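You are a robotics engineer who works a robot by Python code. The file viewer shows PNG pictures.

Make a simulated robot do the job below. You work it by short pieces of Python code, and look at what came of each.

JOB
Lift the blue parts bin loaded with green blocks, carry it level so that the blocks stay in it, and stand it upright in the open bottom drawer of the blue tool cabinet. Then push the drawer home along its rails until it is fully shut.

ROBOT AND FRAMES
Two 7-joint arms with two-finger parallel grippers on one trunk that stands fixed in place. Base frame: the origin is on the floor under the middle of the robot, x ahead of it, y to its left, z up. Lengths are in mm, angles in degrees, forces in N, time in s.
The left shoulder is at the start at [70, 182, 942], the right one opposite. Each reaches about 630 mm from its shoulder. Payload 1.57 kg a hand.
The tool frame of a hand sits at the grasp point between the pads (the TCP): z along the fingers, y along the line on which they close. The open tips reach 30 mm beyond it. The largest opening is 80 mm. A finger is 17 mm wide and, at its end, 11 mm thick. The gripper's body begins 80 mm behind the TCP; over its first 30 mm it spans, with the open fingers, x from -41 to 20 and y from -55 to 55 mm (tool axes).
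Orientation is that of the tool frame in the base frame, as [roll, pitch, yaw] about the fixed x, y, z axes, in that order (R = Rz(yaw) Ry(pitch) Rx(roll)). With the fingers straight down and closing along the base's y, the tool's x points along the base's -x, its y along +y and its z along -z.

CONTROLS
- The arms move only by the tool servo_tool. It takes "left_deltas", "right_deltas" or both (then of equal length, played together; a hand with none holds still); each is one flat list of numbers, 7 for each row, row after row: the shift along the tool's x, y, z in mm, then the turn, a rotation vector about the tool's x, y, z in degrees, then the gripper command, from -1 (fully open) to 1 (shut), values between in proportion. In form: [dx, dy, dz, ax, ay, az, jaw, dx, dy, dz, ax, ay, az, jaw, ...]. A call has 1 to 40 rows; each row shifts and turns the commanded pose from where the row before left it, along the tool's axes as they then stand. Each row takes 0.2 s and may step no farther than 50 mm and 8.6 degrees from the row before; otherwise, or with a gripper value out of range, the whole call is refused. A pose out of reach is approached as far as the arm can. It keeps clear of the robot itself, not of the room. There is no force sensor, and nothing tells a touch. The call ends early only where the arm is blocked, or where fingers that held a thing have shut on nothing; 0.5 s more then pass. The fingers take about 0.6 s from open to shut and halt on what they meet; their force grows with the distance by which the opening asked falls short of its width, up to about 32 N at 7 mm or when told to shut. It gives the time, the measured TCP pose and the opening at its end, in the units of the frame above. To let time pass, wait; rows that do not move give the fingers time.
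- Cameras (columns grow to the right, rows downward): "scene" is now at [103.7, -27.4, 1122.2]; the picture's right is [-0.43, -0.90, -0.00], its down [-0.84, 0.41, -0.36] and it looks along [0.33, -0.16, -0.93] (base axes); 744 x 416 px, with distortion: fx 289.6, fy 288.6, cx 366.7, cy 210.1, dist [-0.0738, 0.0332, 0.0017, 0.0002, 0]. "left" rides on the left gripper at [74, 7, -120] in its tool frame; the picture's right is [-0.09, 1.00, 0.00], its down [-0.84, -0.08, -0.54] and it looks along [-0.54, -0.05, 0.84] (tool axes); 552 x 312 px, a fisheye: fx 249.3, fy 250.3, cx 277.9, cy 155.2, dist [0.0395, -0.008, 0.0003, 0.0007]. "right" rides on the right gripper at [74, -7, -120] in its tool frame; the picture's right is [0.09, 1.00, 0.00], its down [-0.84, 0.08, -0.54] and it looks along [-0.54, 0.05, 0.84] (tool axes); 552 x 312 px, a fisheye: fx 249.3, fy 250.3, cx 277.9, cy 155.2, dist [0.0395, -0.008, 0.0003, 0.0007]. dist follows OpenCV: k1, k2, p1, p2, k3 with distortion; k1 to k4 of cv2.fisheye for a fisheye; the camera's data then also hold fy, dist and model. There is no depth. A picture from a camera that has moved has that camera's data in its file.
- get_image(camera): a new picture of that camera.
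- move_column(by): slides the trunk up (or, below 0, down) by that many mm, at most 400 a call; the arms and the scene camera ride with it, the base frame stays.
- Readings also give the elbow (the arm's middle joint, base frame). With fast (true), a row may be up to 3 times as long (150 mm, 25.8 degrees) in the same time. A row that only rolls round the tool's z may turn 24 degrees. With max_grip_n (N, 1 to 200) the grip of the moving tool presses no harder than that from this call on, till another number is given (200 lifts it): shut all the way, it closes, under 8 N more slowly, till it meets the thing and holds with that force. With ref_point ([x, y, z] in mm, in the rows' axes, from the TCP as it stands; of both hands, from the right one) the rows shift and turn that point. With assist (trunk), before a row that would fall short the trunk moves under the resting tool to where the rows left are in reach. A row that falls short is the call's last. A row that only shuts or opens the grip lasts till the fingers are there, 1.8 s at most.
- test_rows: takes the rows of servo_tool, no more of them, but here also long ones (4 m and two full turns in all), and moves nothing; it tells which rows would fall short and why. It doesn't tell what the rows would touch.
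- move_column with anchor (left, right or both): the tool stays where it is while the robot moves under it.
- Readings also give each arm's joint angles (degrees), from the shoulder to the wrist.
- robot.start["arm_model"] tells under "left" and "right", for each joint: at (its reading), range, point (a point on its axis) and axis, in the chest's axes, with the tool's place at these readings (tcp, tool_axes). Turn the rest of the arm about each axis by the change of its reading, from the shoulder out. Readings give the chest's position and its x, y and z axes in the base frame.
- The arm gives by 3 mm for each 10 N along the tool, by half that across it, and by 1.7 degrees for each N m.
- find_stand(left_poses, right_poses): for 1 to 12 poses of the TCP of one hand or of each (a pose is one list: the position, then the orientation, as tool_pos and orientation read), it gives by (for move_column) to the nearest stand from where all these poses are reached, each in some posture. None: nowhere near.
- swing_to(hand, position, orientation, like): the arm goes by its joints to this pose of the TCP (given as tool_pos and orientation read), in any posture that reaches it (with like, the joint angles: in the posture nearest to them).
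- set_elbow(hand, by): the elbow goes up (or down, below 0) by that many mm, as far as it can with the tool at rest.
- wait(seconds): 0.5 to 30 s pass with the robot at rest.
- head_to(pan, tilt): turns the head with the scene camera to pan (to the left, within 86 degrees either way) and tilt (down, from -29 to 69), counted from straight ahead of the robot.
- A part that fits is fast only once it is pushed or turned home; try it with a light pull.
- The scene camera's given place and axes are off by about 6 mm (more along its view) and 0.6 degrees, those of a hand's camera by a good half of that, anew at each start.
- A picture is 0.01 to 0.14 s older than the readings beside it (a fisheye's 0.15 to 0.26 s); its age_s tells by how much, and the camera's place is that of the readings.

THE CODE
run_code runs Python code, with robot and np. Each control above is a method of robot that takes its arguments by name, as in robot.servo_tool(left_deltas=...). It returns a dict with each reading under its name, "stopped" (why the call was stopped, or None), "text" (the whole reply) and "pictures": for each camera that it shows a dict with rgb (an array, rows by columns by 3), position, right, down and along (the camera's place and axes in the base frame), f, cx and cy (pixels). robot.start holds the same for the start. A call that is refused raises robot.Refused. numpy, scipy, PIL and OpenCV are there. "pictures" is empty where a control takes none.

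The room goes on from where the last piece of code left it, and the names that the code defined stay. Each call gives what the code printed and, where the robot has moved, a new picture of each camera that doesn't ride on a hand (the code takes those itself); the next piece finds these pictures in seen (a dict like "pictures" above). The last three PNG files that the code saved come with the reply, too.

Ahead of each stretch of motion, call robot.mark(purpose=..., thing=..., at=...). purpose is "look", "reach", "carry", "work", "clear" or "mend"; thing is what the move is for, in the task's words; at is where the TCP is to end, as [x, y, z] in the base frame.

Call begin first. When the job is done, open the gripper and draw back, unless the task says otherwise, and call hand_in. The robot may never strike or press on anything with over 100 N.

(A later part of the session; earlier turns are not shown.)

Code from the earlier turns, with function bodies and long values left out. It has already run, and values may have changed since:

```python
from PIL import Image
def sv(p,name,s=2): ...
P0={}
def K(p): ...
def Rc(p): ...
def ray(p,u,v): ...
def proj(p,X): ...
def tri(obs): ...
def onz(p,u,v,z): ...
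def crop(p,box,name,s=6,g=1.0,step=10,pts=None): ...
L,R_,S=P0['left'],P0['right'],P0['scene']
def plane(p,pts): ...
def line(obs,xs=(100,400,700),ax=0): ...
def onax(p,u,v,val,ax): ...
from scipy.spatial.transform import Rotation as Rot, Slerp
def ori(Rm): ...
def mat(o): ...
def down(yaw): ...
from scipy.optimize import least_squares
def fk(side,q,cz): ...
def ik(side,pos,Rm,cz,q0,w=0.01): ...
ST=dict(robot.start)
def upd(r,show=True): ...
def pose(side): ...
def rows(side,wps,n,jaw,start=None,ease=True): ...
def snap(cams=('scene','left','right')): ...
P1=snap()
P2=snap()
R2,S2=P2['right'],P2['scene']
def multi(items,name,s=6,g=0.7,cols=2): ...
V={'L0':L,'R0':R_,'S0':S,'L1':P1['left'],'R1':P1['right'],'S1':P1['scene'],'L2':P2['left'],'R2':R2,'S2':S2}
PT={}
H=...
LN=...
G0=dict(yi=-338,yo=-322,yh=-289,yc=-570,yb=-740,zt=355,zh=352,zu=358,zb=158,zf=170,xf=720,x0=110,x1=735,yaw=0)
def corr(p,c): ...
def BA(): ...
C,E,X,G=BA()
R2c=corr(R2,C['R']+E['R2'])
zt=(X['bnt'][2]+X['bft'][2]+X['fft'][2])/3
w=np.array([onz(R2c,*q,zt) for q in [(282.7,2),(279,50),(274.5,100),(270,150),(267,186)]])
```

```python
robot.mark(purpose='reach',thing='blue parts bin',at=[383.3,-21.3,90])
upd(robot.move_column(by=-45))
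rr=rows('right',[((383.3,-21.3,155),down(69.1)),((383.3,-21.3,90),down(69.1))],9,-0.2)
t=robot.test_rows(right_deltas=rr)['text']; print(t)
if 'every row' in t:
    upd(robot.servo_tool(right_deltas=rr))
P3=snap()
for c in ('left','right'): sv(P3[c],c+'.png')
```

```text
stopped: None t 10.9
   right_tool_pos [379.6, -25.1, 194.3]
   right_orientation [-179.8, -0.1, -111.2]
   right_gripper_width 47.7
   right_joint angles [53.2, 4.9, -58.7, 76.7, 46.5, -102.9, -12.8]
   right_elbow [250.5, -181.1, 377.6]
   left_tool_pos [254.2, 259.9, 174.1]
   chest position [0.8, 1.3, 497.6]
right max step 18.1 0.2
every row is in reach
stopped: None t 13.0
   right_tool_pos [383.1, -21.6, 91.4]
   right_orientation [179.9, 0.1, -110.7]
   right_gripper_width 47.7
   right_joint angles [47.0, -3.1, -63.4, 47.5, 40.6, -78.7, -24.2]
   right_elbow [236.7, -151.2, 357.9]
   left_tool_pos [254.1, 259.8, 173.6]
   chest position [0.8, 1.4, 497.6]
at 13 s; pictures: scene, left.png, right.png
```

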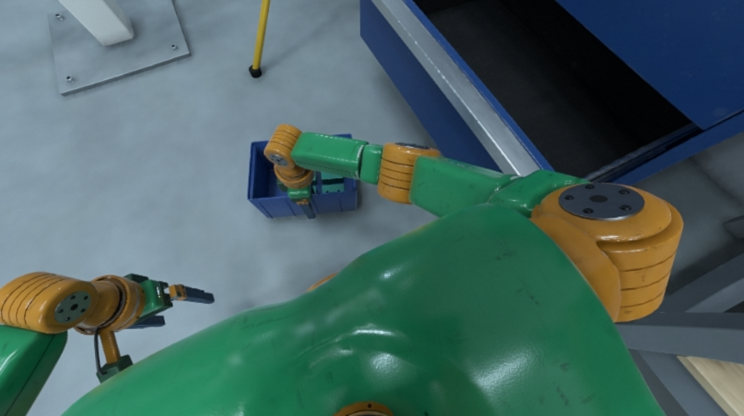

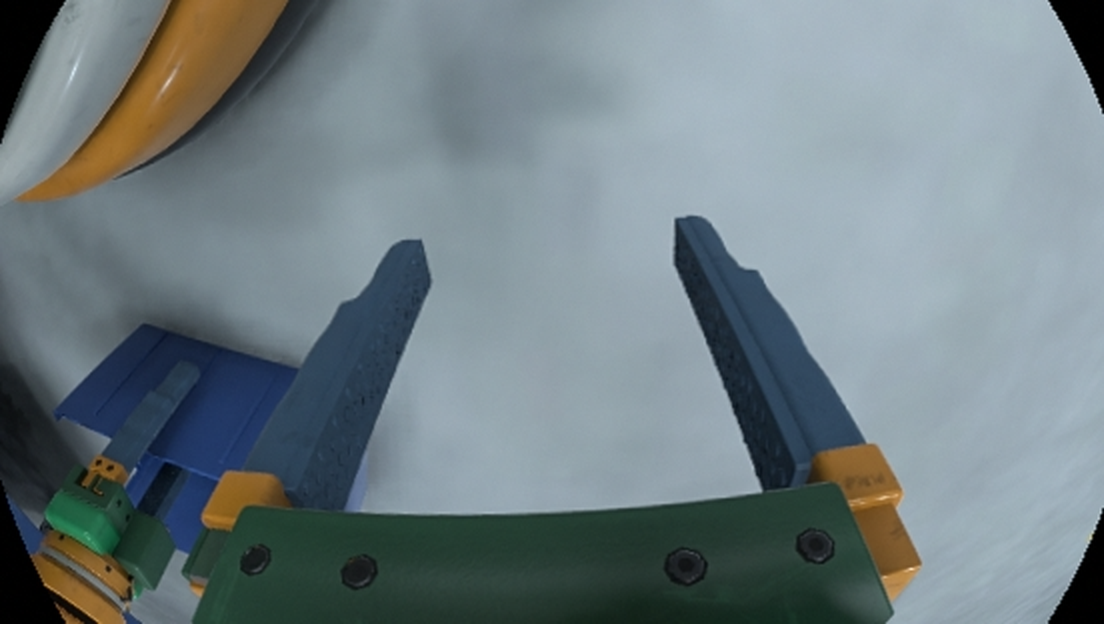

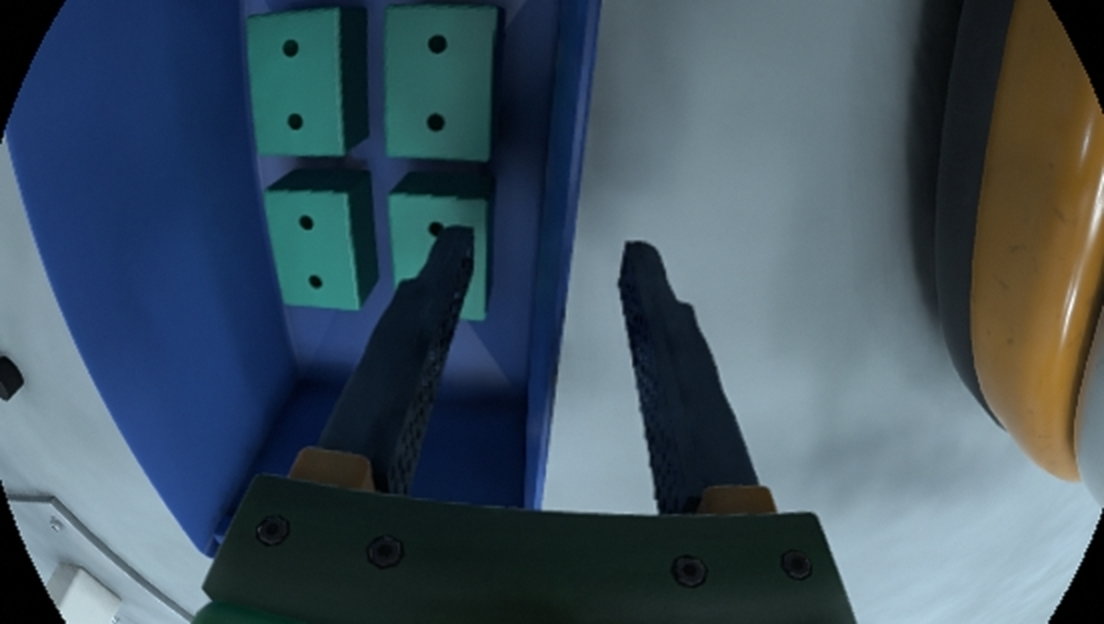

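```python
upd(robot.servo_tool(right_deltas=[0,0.5,0,0,0,0,0.3, 0,0.5,0,0,0,0,0.7, 0,0,0,0,0,0,1]))
P4=snap()
robot.mark(purpose='carry',thing='blue parts bin',at=[330,-425,250])
rr=rows('right',[((382,-21.3,140),down(69.1))],7,1)
upd(robot.servo_tool(right_deltas=rr))
P5=snap()
sv(P4['right'],'a.png')
for c in ('left','right'): sv(P5[c],c+'.png')
```

```text
stopped: None t 14.4
   right_tool_pos [382.1, -19.8, 91.4]
   right_orientation [-179.0, -0.2, -110.7]
   right_gripper_width 2.5
   right_joint angles [46.6, -3.1, -64.0, 48.7, 39.6, -78.8, -22.9]
   right_elbow [234.1, -150.2, 353.8]
   left_tool_pos [254.0, 259.8, 173.7]
   chest position [0.4, 1.4, 497.7]
right max step 10.8 0.2
stopped: None t 17.0
   right_tool_pos [383.2, -22.4, 137.7]
   right_orientation [178.8, 0.4, -111.0]
   right_gripper_width 2.5
   right_joint angles [49.1, 1.7, -60.6, 62.7, 43.2, -90.8, -19.6]
   right_elbow [241.9, -169.5, 363.8]
   left_tool_pos [253.5, 260.0, 174.8]
   chest position [1.1, 0.8, 497.1]
at 17 s; pictures: scene, a.png, left.png, right.png
```

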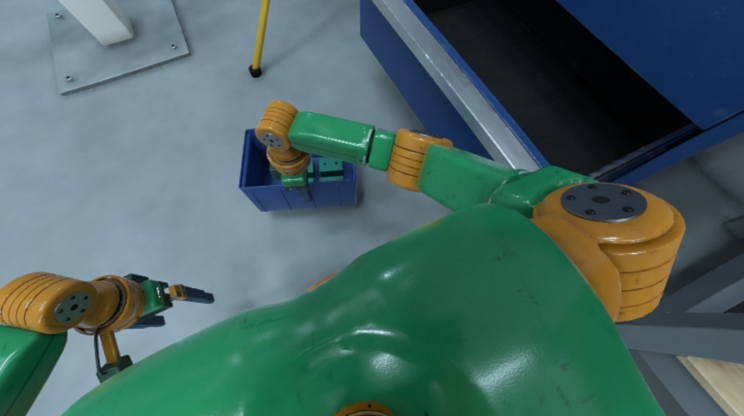

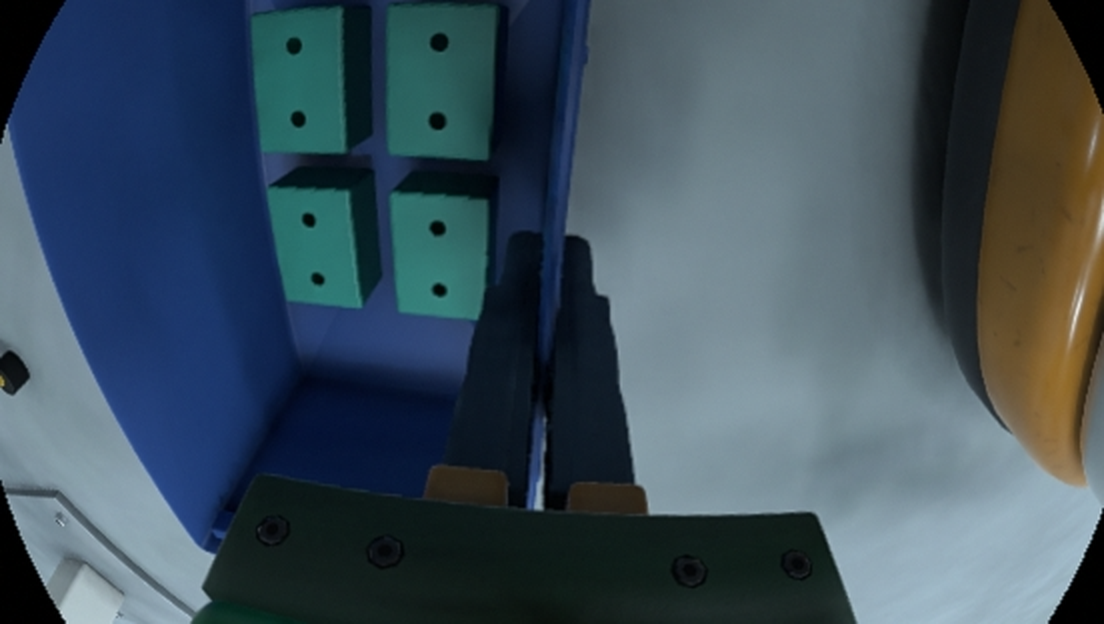

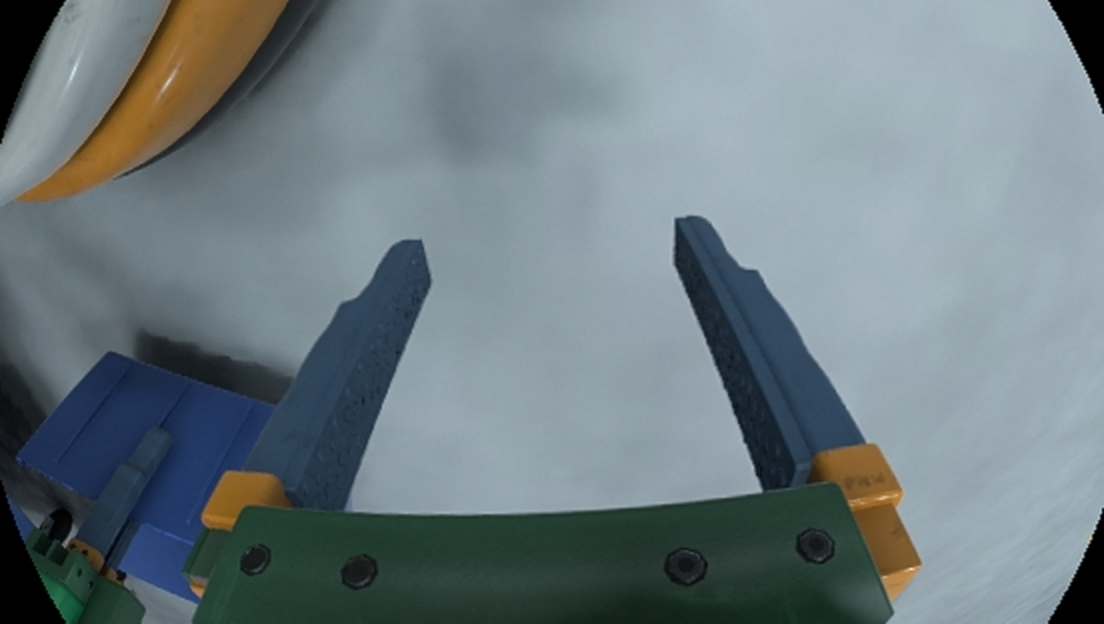

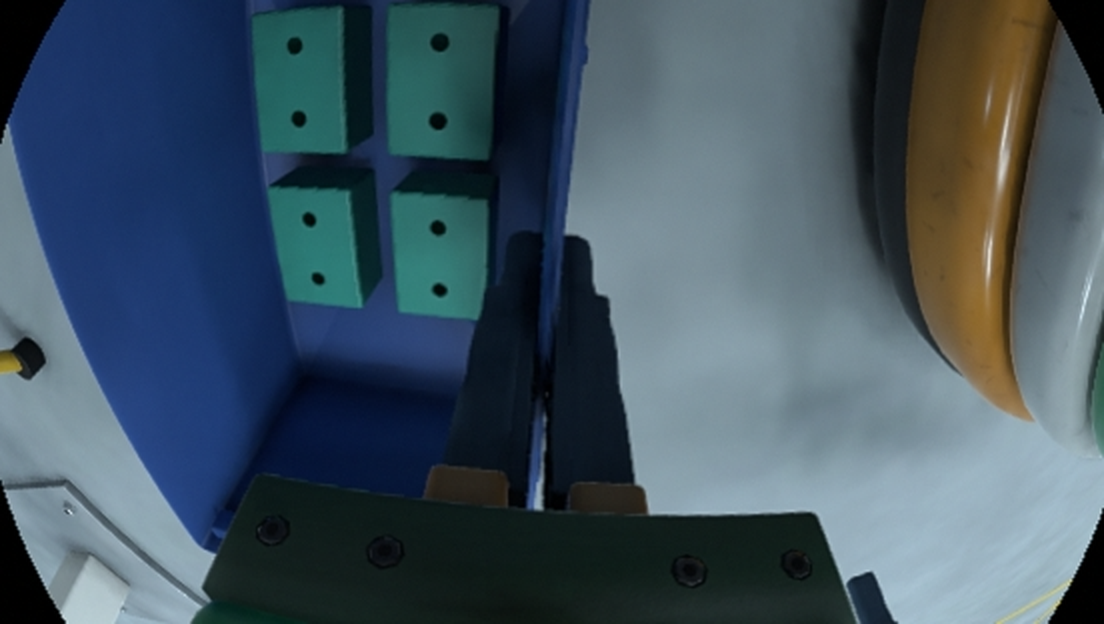

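```python
def lev(yaw,roll=0.6): return mat([180+roll,0,180+yaw])
def carry(dz):
    W=[((378,-50,400),66),((370,-115,465),55),((358,-230,476),28),((345,-335,474),5),((340,-378,455),0),((338,-398,400),0),((335,-412,295),0)]
    return [((p[0],p[1],p[2]-dz),lev(y)) for p,y in W]
for dz in (150,170,190,210):
    rr=rows('right',carry(dz)+[((335,-418,245-dz),lev(0))],40,1)
    print(dz,robot.test_rows(right_deltas=rr)['text'])
```

```text
right max step 28.3 6.0
150 every row is in reach
right max step 27.4 5.8
170 every row is in reach
right max step 26.5 5.6
190 every row is in reach
right max step 26.0 5.4
210 right hand would fall short: row 37, 38 (row 37: the arm is stretched; short by 5.0 mm and 0.0 degrees; the last pose is in reach with the trunk moved by -100.0 mm; with assist the robot looks for a place from which the rows are in reach)
at 17 s; pictures: scene
```

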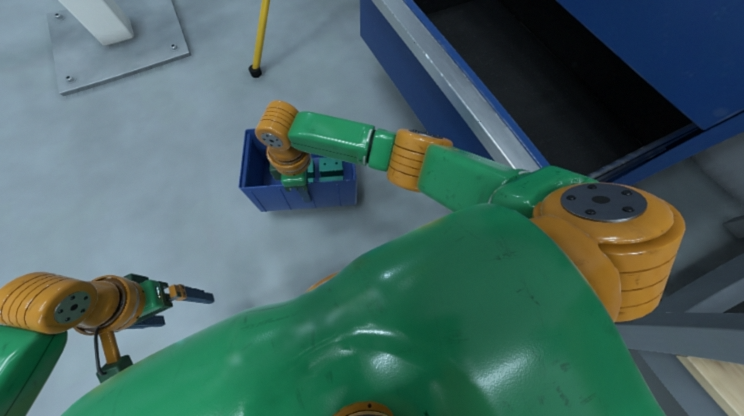

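```python
upd(robot.move_column(by=165))
def path(side,rw):
    p,Rm=pose(side); out=[]
    for r in np.array(rw).reshape(-1,7):
        p=p+Rm@r[:3]; Rm=Rm@Rot.from_rotvec(r[3:6],degrees=True).as_matrix(); out.append((p,Rm))
    return out
def grid(lo,hi,n=12): return np.array(np.meshgrid(*[np.linspace(a,b,n) for a,b in zip(lo,hi)])).reshape(3,-1).T
BIN=grid((-124,-147,-35),(110,3,92),20)
OB={'front':((115,-338,150),(745,-289,355)),'cab':((90,-1000,350),(770,-570,1000)),'h2':((135,-570,520),(725,-535,560))}
def dist(Pw,b): return np.linalg.norm(np.maximum(0,np.maximum(np.array(b[0])-Pw,Pw-np.array(b[1]))),axis=1).min()
rr=rows('right',carry(0),40,1)
for i,(p,Rm) in enumerate(path('right',rr)):
    if i%2: print(i,p.round(0),{k:round(dist(BIN@Rm.T+p,b)) for k,b in OB.items()})
print(robot.test_rows(right_deltas=rr)['text'])
P6=snap(); sv(P6['right'],'right.png')
```

```text
stopped: None t 19.4
   right_tool_pos [382.0, -20.6, 302.3]
   right_orientation [178.8, 0.0, -111.1]
   right_gripper_width 2.5
   right_joint angles [49.5, 1.6, -61.5, 62.3, 43.7, -90.5, -19.2]
   right_elbow [242.3, -170.1, 529.9]
   left_tool_pos [255.6, 259.9, 338.6]
   chest position [1.8, 0.3, 662.2]
right max step 24.8 5.5
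1 [382. -21. 307.] {'front': 112, 'cab': 393, 'h2': 401}
3 [382. -23. 320.] {'front': 110, 'cab': 391, 'h2': 393}
5 [381. -27. 341.] {'front': 105, 'cab': 386, 'h2': 380}
7 [380. -36. 368.] {'front': 95, 'cab': 376, 'h2': 361}
9 [378. -49. 398.] {'front': 80, 'cab': 361, 'h2': 337}
11 [375. -71. 432.] {'front': 53, 'cab': 334, 'h2': 304}
13 [ 371. -104.  461.] {'front': 20, 'cab': 293, 'h2': 259}
15 [ 367. -142.  470.] {'front': 24, 'cab': 248, 'h2': 215}
17 [ 363. -185.  474.] {'front': 28, 'cab': 201, 'h2': 167}
19 [ 358. -229.  476.] {'front': 29, 'cab': 158, 'h2': 125}
21 [ 353. -273.  476.] {'front': 29, 'cab': 122, 'h2': 89}
23 [ 347. -317.  475.] {'front': 28, 'cab': 91, 'h2': 58}
25 [ 342. -362.  466.] {'front': 27, 'cab': 58, 'h2': 30}
27 [ 339. -388.  436.] {'front': 48, 'cab': 34, 'h2': 47}
29 [ 338. -399.  394.] {'front': 59, 'cab': 23, 'h2': 89}
31 [ 337. -406.  360.] {'front': 65, 'cab': 17, 'h2': 123}
33 [ 336. -410.  333.] {'front': 68, 'cab': 13, 'h2': 151}
35 [ 335. -412.  312.] {'front': 70, 'cab': 12, 'h2': 171}
37 [ 335. -412.  299.] {'front': 71, 'cab': 18, 'h2': 184}
39 [ 335. -412.  295.] {'front': 71, 'cab': 22, 'h2': 188}
every row is in reach
at 19 s; pictures: scene, right.png
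```

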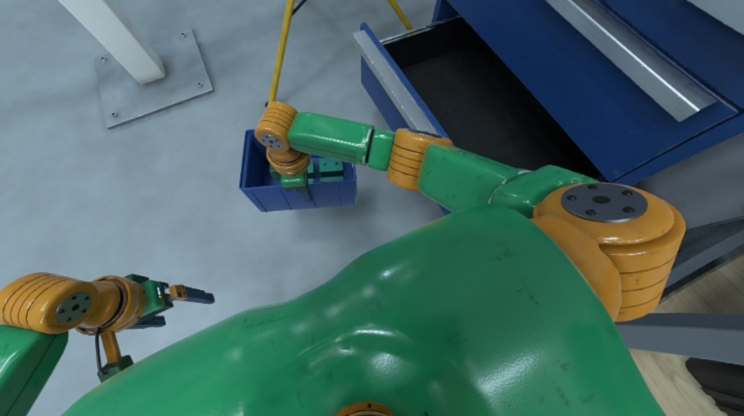

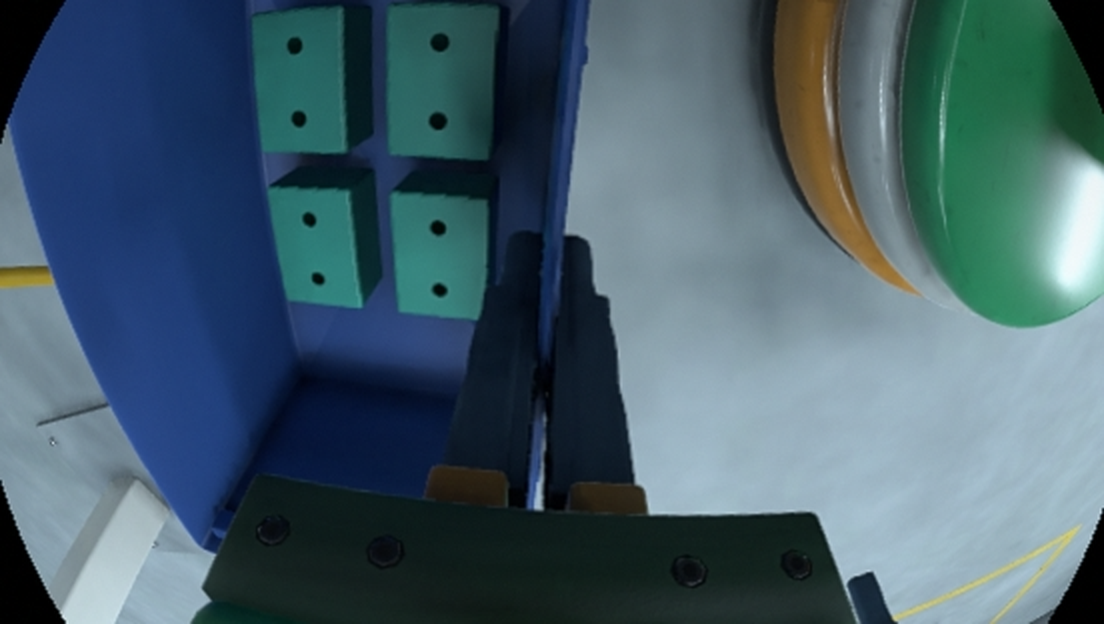

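```python
W=[((380,-38,400),67),((372,-100,470),57),((358,-230,480),28),((345,-335,477),4),((340,-376,455),0),((338,-388,400),0),((335,-398,300),0)]
rr=rows('right',[(p,lev(y)) for p,y in W],40,1)
print({k:round(min(dist(BIN@Rm.T+p,b) for p,Rm in path('right',rr))) for k,b in OB.items()})
t=robot.test_rows(right_deltas=rr)['text']; print(t)
robot.mark(purpose='carry',thing='blue parts bin',at=[335,-415,260])
if 'every row' in t:
    upd(robot.servo_tool(right_deltas=rr))
P7=snap()
for c in P7: sv(P7[c],c+'.png')
```

```text
right max step 24.7 5.6
{'front': 27, 'cab': 26, 'h2': 29}
every row is in reach
stopped: None t 28.6
   right_tool_pos [337.5, -399.4, 300.2]
   right_orientation [-179.9, 0.2, -179.6]
   right_gripper_width 2.5
   right_joint angles [50.9, 67.5, -75.8, 67.9, 84.5, -63.7, -0.6]
   right_elbow [153.4, -379.1, 601.5]
   left_tool_pos [254.1, 259.1, 339.5]
   chest position [2.3, -1.3, 661.3]
at 29 s; pictures: scene, scene.png, left.png, right.png
```

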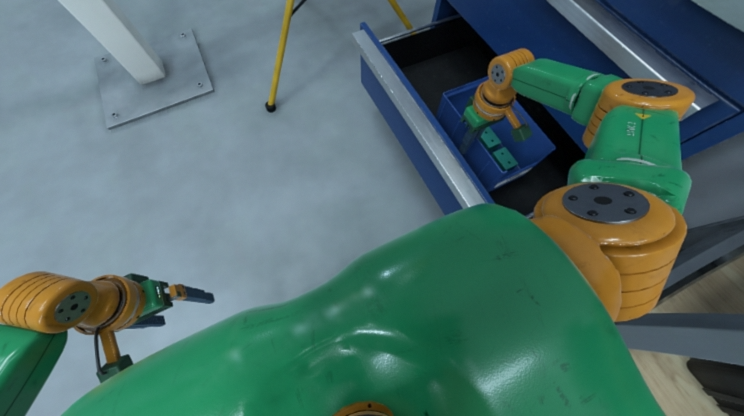

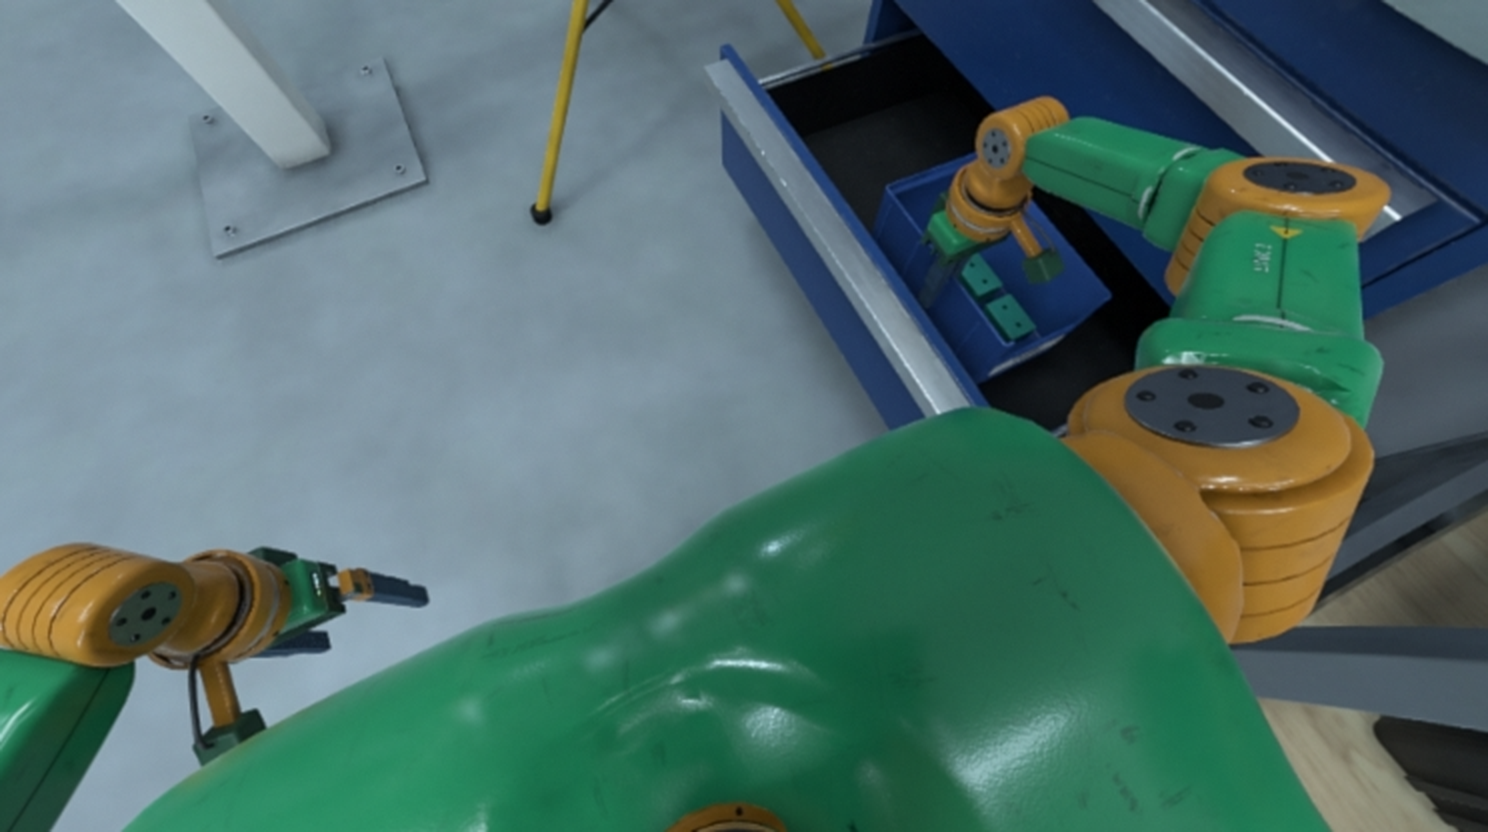

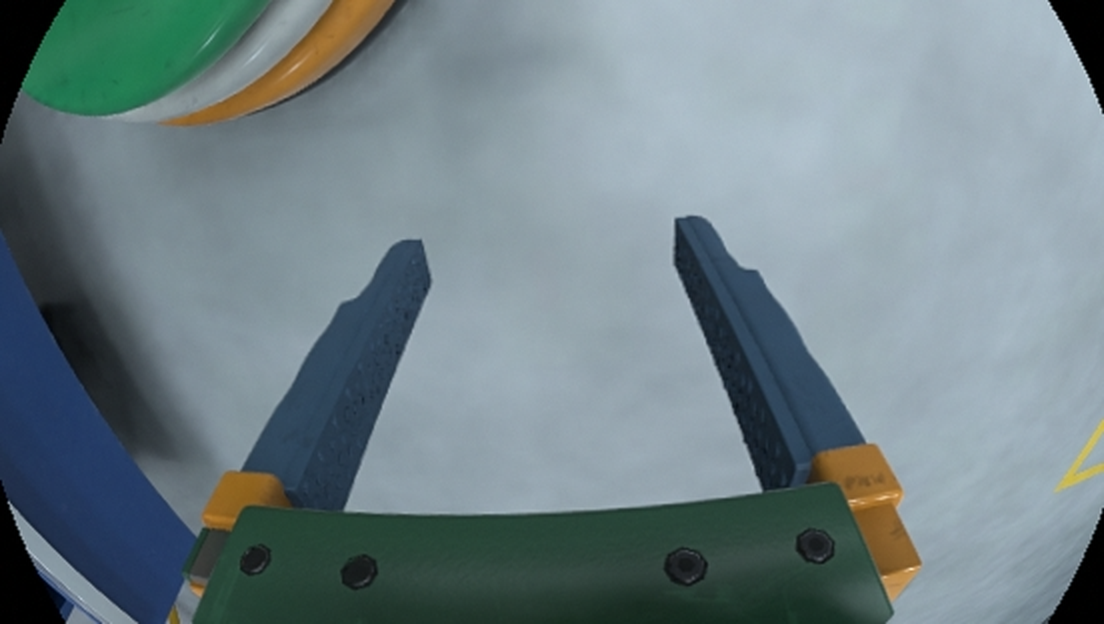

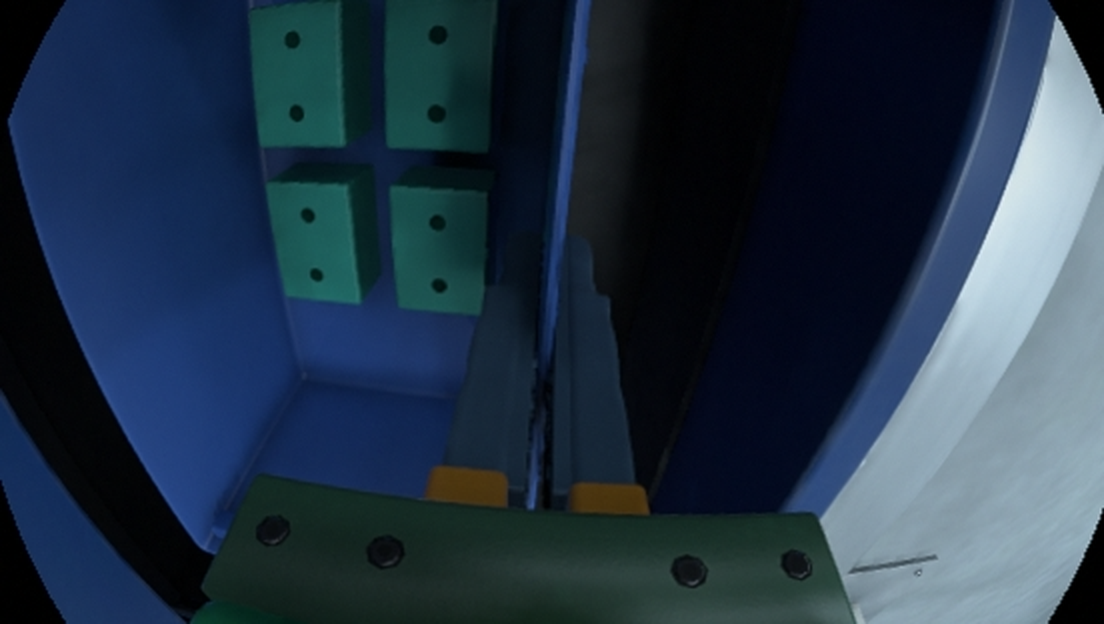

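```python
def blob(p,u,v,r=6):
    g=p['rgb'][...,1].astype(float); u0,v0=int(round(u)),int(round(v)); w=g[v0-r:v0+r+1,u0-r:u0+r+1]; m=np.clip((np.percentile(w,70)+w.min())/2-w,0,None); yy,xx=np.mgrid[-r:r+1,-r:r+1]
    return (u0+(m*xx).sum()/m.sum(),v0+(m*yy).sum()/m.sum())
h4=[(439,42),(437,121),(437,228),(439,290),(294,46),(298,119),(309,219),(318,279)]
h7=[(438,35),(436,114),(437,222),(439,286),(292,40),(296,113),(308,215),(316,274)]
h3=[(437,44),(436,122),None,None,(291,48),(295,122),(306,222),(315,282)]
V['R3']=P3['right']
for i,q in enumerate(h3):
    if q: PT['h%d'%i].append(('R3',blob(P3['right'],q[0]/2,q[1]/2),0.3))
def binpose(p,hs,corner):
    pc=corr(p,C['R']); Xs=np.array([X['h%d'%i] for i in range(8)]+[X['bft']])-[383,-21,91.4]; Xs=Xs@down(69.1)
    uv=np.array([blob(p,a/2,b/2) for a,b in hs]+[corner])
    return pc,Xs,uv
for p,hs,cn,pos,o in [(P4['right'],h4,(102.5,275),[382.1,-19.8,91.4],[-179,-.2,-110.7]),(P7['right'],h7,(102,275),[337.5,-399.4,300.2],[-179.9,.2,-179.6])]:
    pc,Xs,uv=binpose(p,hs,cn)
    s=least_squares(lambda x:(proj(pc,(Rot.from_rotvec(x[3:],degrees=True).apply(Xs)+x[:3])@mat(o).T+pos)-uv).ravel(),np.zeros(6)); print(s.x.round(2),np.abs(s.fun).max().round(2), ori(mat(o)@Rot.from_rotvec(s.x[3:],degrees=True).as_matrix()))
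crop(P7['right'],(270,0,552,312),'a.png',4,0.35,20)
crop(P7['right'],(0,120,140,312),'b.png',5,0.35,20)
crop(P6['scene'],(345,0,640,215),'c.png',5,0.4,20)
```

```text
[-1.85 -1.16 -0.4  -0.4   0.01  0.36] 0.55 [-179.4, -0.2, -111.06]
[ 3.9   0.38 -1.54  0.03 -0.01  0.07] 0.84 [-179.87, 0.21, -179.67]
at 29 s; pictures: a.png, b.png, c.png
```

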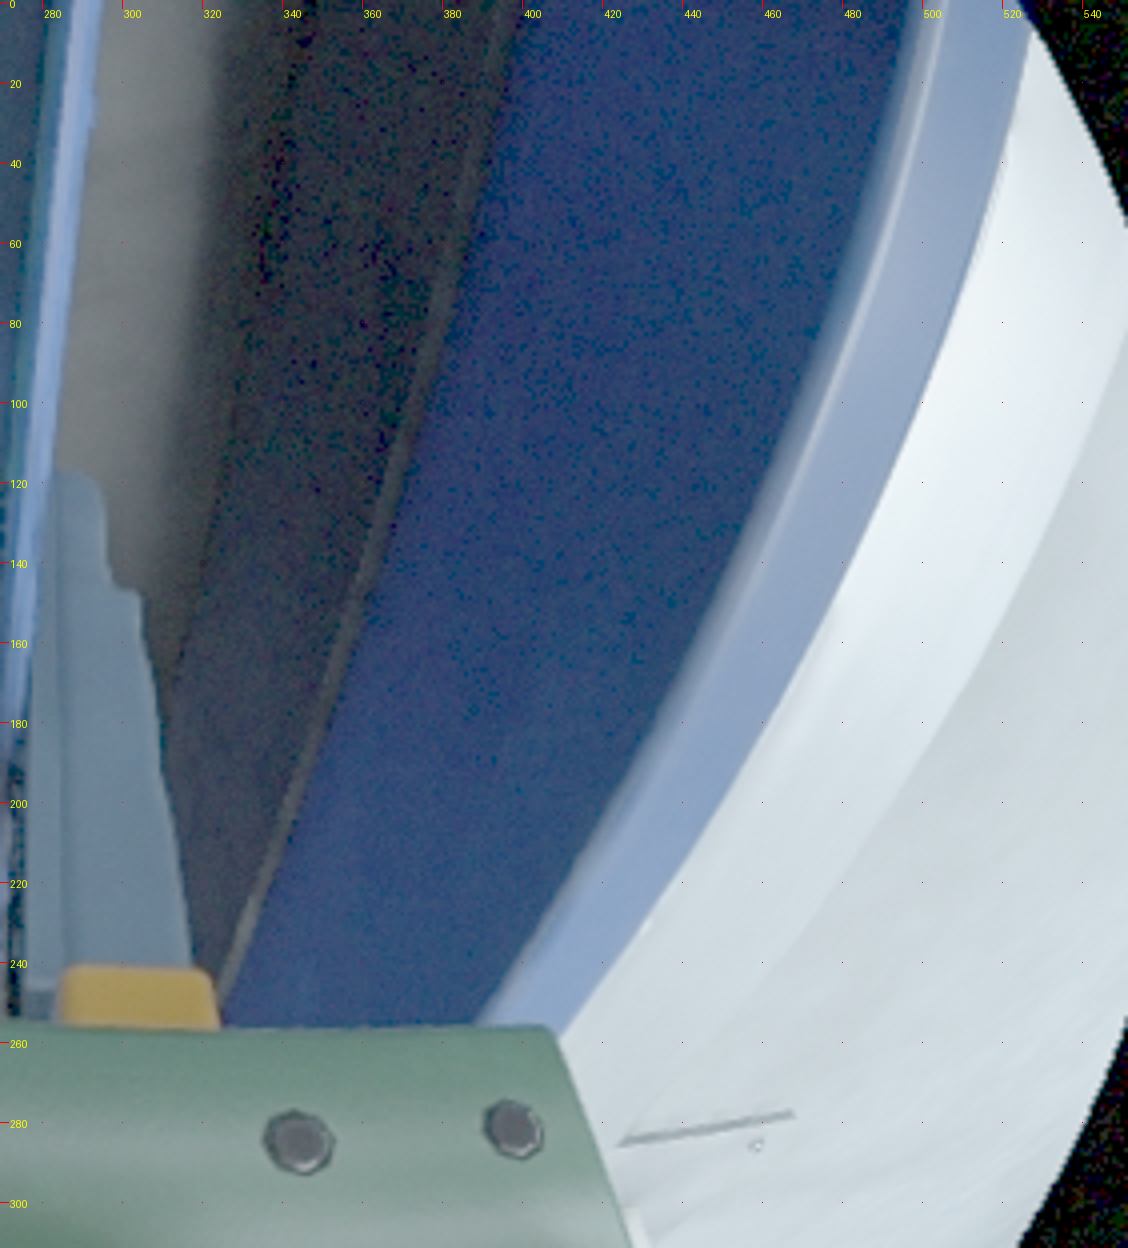

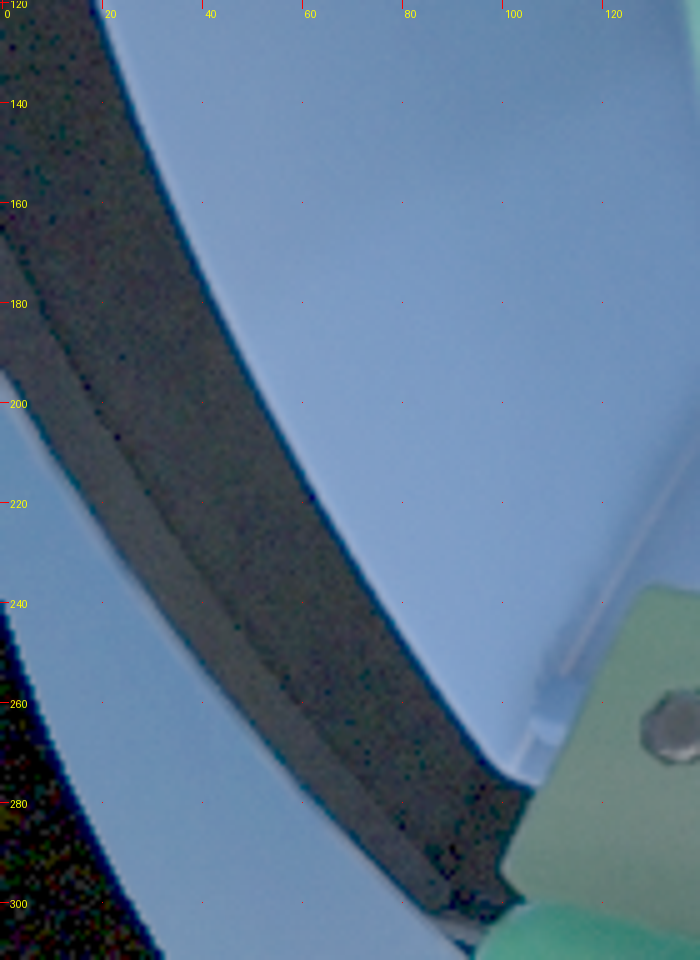

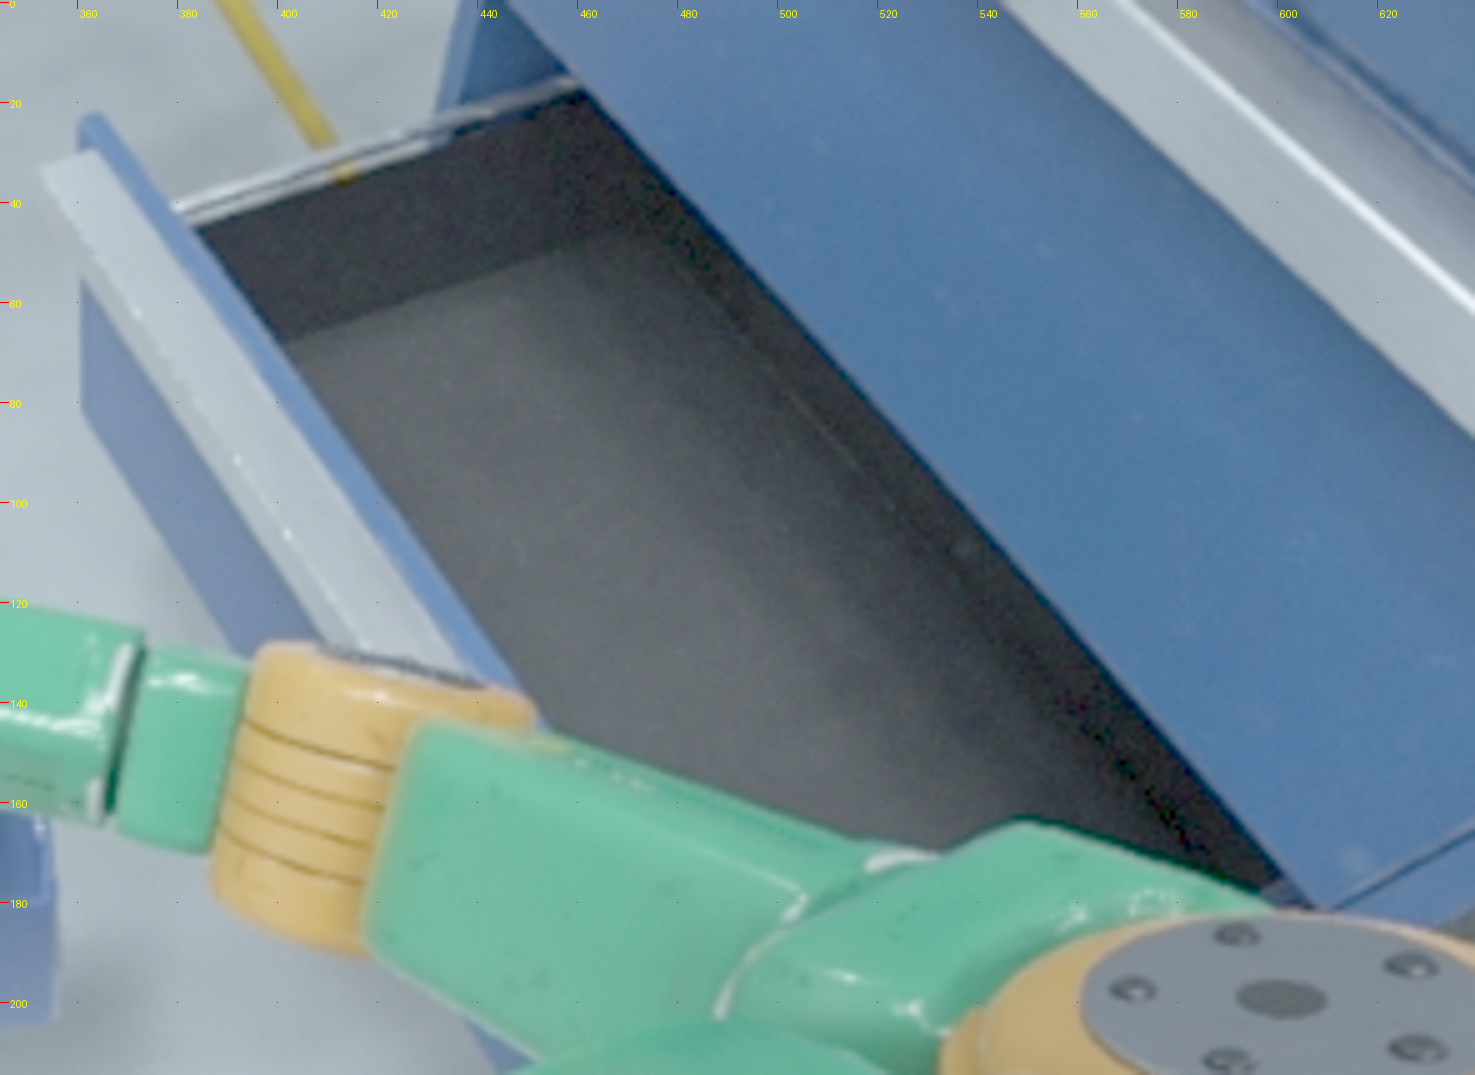

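```python
r=robot.get_image(camera='right'); print({k:v for k,v in r.items() if k not in('pictures',)}); print(r['pictures']['right']['position'],P7['right']['position'])
V['R7']=P7['right']; V['S6']=P6['scene']
PT['plate1'].append(('R7',(424.5,285.5),1)); PT['plate2'].append(('R7',(468,277.5),1))
LN+=[(0,'yi','zt','R7',[(505,0),(493,56),(465,129),(430,197),(391,254)]),(0,'yo','zt','R7',[(526.5,8),(514,60),(481,143),(443,211),(409,258)]),(0,'yh','zh','R7',[(551,86),(521,151),(490,205)]),
(0,'yc','zu','R7',[(0,194),(30,238),(60,276),(93,311)]),
(0,'yi','zt','S6',[(364.5,22.5),(403,69),(449,138)]),(0,'yh','zh','S6',[(372,62),(402,106.5)]),(0,'yc','zu','S6',[(446,1),(530,94),(608,181)]),(0,'yo','zb','S6',[(361,82),(394,132)]),
(1,'xf','zf','S6',[(403,68.5),(471,45)]),(0,'yb','zf','S6',[(471,45),(515,92)]),(2,'x1','yo','S6',[(361,82),(360.3,24)]),(2,'x0','yc','S6',[(609,181),(639,163)])]
C,E,X,G=BA()
R7=corr(P7['right'],C['R']+E['R7'])
for dy in (0,2,4,6): print(dy,[onax(R7,*q,G['yi']-dy,1) for q in [(313,168),(320,140),(326,110)]],[onax(R7,*q,G['yi']-dy,1) for q in [(324,247),(358,143),(376,78)]])
print([onax(R7,*q,G['yi'],1) for q in [(328,247),(363,143),(382,78)]])
```

```text
{'stopped': None, 'text': 'taken', 'taken': ''}
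[ 261.1 -406.7  420.2] [ 261.1 -406.7  420.2]
rms 1.47 max 27.7
{'L': [1.95, 3.3, 5.47, 0.11, 0.06, -0.16], 'R': [2.96, -0.87, 0.23, -0.08, -0.41, -0.27], 'S': [1.1, 1.74, -9.86, 0.06, 0.42, 0.19]}
{'h0': [402.3, -97.9, 33.3], 'h1': [412.2, -71.6, 33.3], 'h2': [426.9, -32.2, 33.3], 'h3': [436.8, -6.1, 33.3], 'h4': [454.9, -117.6, 33.1], 'h5': [464.8, -91.2, 33.1], 'h6': [479.3, -51.9, 34.0], 'h7': [489.2, -25.7, 33.9], 'plate1': [1093.0, 140.8, 6.0], 'plate2': [1095.4, 540.1, 6.1], 'bolt1': [1134.8, 179.7, 22.4], 'bolt2': [1136.4, 501.0, 22.3], 'post1': [1242.5, 294.9, 17.5], 'foot': [913.4, -31.1, 8.1], 'bnt': [426.2, 95.0, 124.7], 'bft': [564.8, 44.5, 123.7], 'fft': [481.7, -172.9, 124.8]}
{'yi': (-336.4, 1.5), 'yo': (-324.2, 1.6), 'yh': (-288.9, 1.5), 'yc': (-572.2, 2.2), 'yb': (-739.4, 11.6), 'zt': (352.7, 2.6), 'zh': (349.8, 2.5), 'zu': (356.1, 2.6), 'zb': (150.8, 3.6), 'zf': (165.4, 9.5), 'xf': (728.4, 9.2), 'x0': (116.0, 1.9), 'x1': (745.6, 3.9), 'yaw': (-0.1, 0.2)}
0 [array([ 464.7, -336.4,  131.6]), array([ 415.1, -336.4,  137.2]), array([ 372.8, -336.4,  136.3])] [array([ 470.5, -336.4,  263.9]), array([ 346.3, -336.4,  261.1]), array([ 295.3, -336.4,  261.7])]
2 [array([ 458.6, -338.4,  140.1]), array([ 410.5, -338.4,  145.6]), array([ 369.5, -338.4,  144.7])] [array([ 464.3, -338.4,  268.5]), array([ 343.8, -338.4,  265.8]), array([ 294.2, -338.4,  266.3])]
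4 [array([ 452.6, -340.4,  148.6]), array([ 405.9, -340.4,  153.9]), array([ 366.1, -340.4,  153.1])] [array([ 458.1, -340.4,  273.1]), array([ 341.2, -340.4,  270.5]), array([ 293.2, -340.4,  271. ])]
6 [array([ 446.5, -342.4,  157.2]), array([ 401.3, -342.4,  162.3]), array([ 362.8, -342.4,  161.5])] [array([ 451.8, -342.4,  277.8]), array([ 338.7, -342.4,  275.2]), array([ 292.2, -342.4,  275.7])]
[array([ 457.7, -336.4,  273.3]), array([ 341.1, -336.4,  269.9]), array([ 292.5, -336.4,  271.1])]
at 29 s; pictures: none, as the robot has not moved
```

```python
def tcp_from_cam(p):
    # the settled tool pose, from the right camera's reported place
    Rct=mat(robot.start['right_orientation']).T@Rc(P0['right']); pct=mat(robot.start['right_orientation']).T@(P0['right']['position']-robot.start['right_tool_pos'])
    Rm=Rot.from_matrix(Rc(p)@Rct.T).as_matrix(); return (p['position']-Rm@pct).round(1).tolist(),ori(Rm)
def settle(Pn):
    ST['right_tool_pos'],ST['right_orientation']=tcp_from_cam(Pn['right']); print('settled',ST['right_tool_pos'],ST['right_orientation'])
settle(P7)
robot.mark(purpose='carry',thing='blue parts bin',at=[335,-416,249])
rr=rows('right',[((335,-413,278),lev(0,0.1)),((335,-416,249),lev(0,0.1))],10,1)
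upd(robot.servo_tool(right_deltas=rr))
P8=snap(); settle(P8)
crop(P8['right'],(0,0,552,312),'right.png',2,0.6,50)
crop(P8['scene'],(400,50,600,220),'a.png',5,0.45,20)
```

```text
settled [334.4, -399.6, 300.1] [-179.9, 0.34, -179.66]
right max step 8.2 0.2
stopped: None t 30.7
   right_tool_pos [338.2, -417.4, 250.4]
   right_orientation [-178.7, -0.1, 179.8]
   right_gripper_width 2.5
   right_joint angles [46.4, 55.1, -74.7, 44.0, 87.1, -57.7, -13.2]
   right_elbow [178.4, -346.3, 566.7]
   left_tool_pos [253.9, 259.5, 339.4]
   chest position [0.8, -0.7, 662.5]
settled [337.0, -417.2, 250.5] [-178.78, -0.01, 179.94]
at 31 s; pictures: scene, right.png, a.png
```

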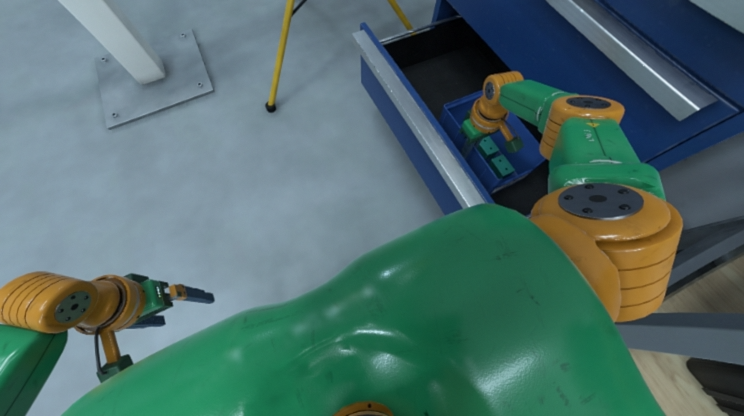

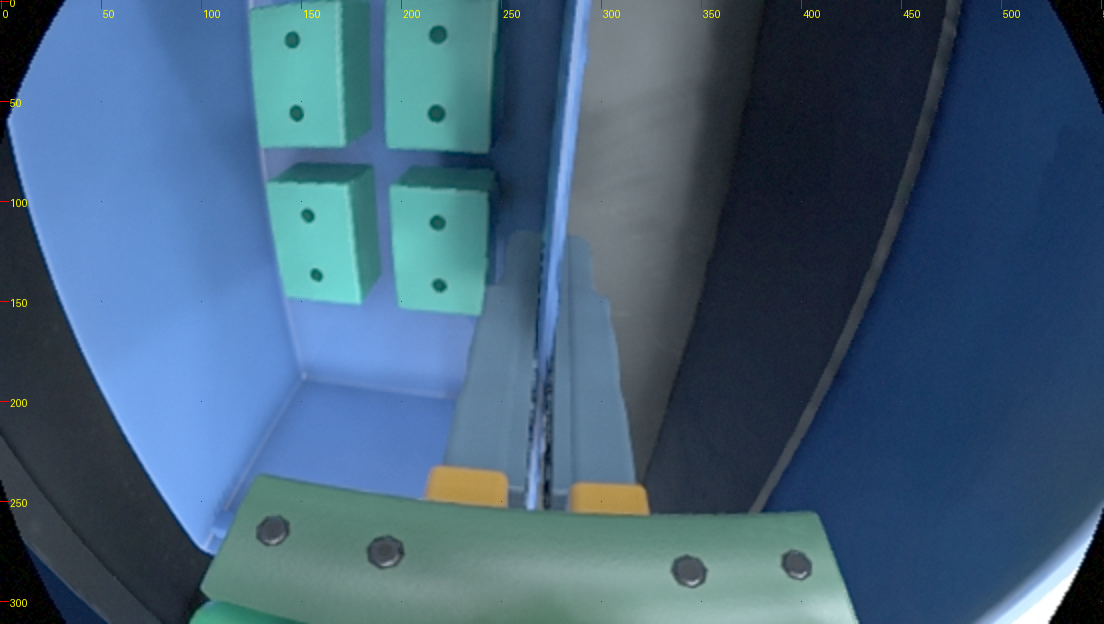

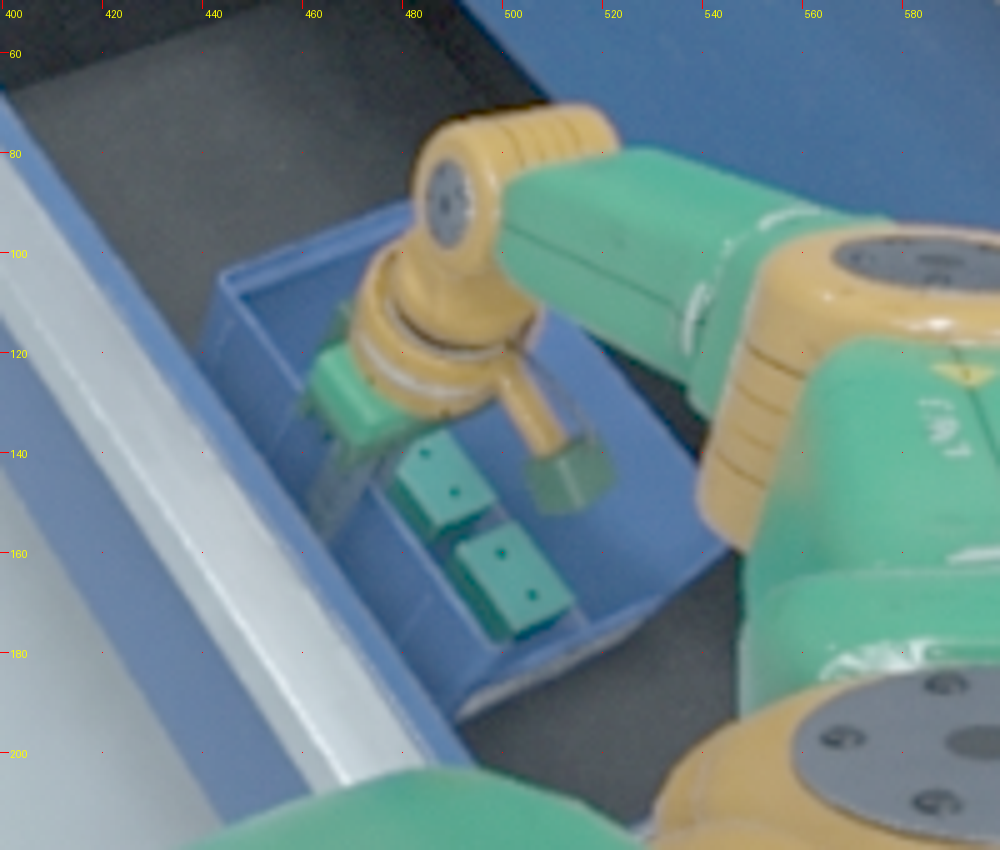

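```python
crop(P8['right'],(290,0,552,312),'a.png',4,0.5,20)
V['R8']=P8['right']; PT['plate2']=[o for o in PT['plate2'] if o[0]!='R7']
G0.update(yl=-341,zl=271)
LN+=[(0,'yl','zf','R7',[(313,168),(320,140),(326,110)]),(0,'yl','zf','R8',[(381,2),(368,75),(349,150),(323,238)]),
(0,'yl','zl','R7',[(324,247),(358,143),(376,78)]),(0,'yi','zl','R7',[(328,247),(363,143),(382,78)]),
(0,'yl','zl','R8',[(473,2),(449,95),(374,254)]),(0,'yi','zl','R8',[(480,2),(455,95),(379,254)]),(0,'yi','zt','R8',[(486,310),(550,257)])]
C,E,X,G=BA()
```

```text
rms 1.48 max 27.6
{'L': [1.83, 3.9, 7.3, 0.11, 0.08, -0.15], 'R': [1.43, -0.47, 0.49, -0.12, -0.32, -0.2], 'S': [0.3, 0.85, -8.46, 0.06, 0.42, 0.18]}
{'h0': [403.4, -97.5, 33.0], 'h1': [413.3, -71.2, 33.2], 'h2': [428.0, -31.8, 33.3], 'h3': [437.8, -5.7, 33.4], 'h4': [456.0, -117.1, 32.8], 'h5': [465.9, -90.8, 32.9], 'h6': [480.3, -51.5, 33.8], 'h7': [490.3, -25.4, 33.8], 'plate1': [1093.4, 141.0, 5.8], 'plate2': [1095.9, 540.0, 5.8], 'bolt1': [1135.8, 179.9, 21.5], 'bolt2': [1136.9, 500.8, 22.1], 'post1': [1244.0, 295.3, 16.4], 'foot': [914.9, -30.8, 7.3], 'bnt': [427.3, 95.1, 125.0], 'bft': [565.8, 44.7, 123.6], 'fft': [482.8, -172.4, 124.3]}
{'yi': (-337.1, 1.5), 'yo': (-324.4, 1.5), 'yh': (-289.2, 1.5), 'yc': (-574.2, 2.4), 'yb': (-751.7, 5.0), 'zt': (350.4, 2.6), 'zh': (347.8, 2.7), 'zu': (353.2, 3.0), 'zb': (148.7, 3.7), 'zf': (154.0, 4.3), 'xf': (739.9, 4.5), 'x0': (117.6, 1.8), 'x1': (748.0, 3.8), 'yaw': (-0.1, 0.2), 'yl': (-341.4, 1.5), 'zl': (270.8, 3.0)}
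at 31 s; pictures: a.png
```

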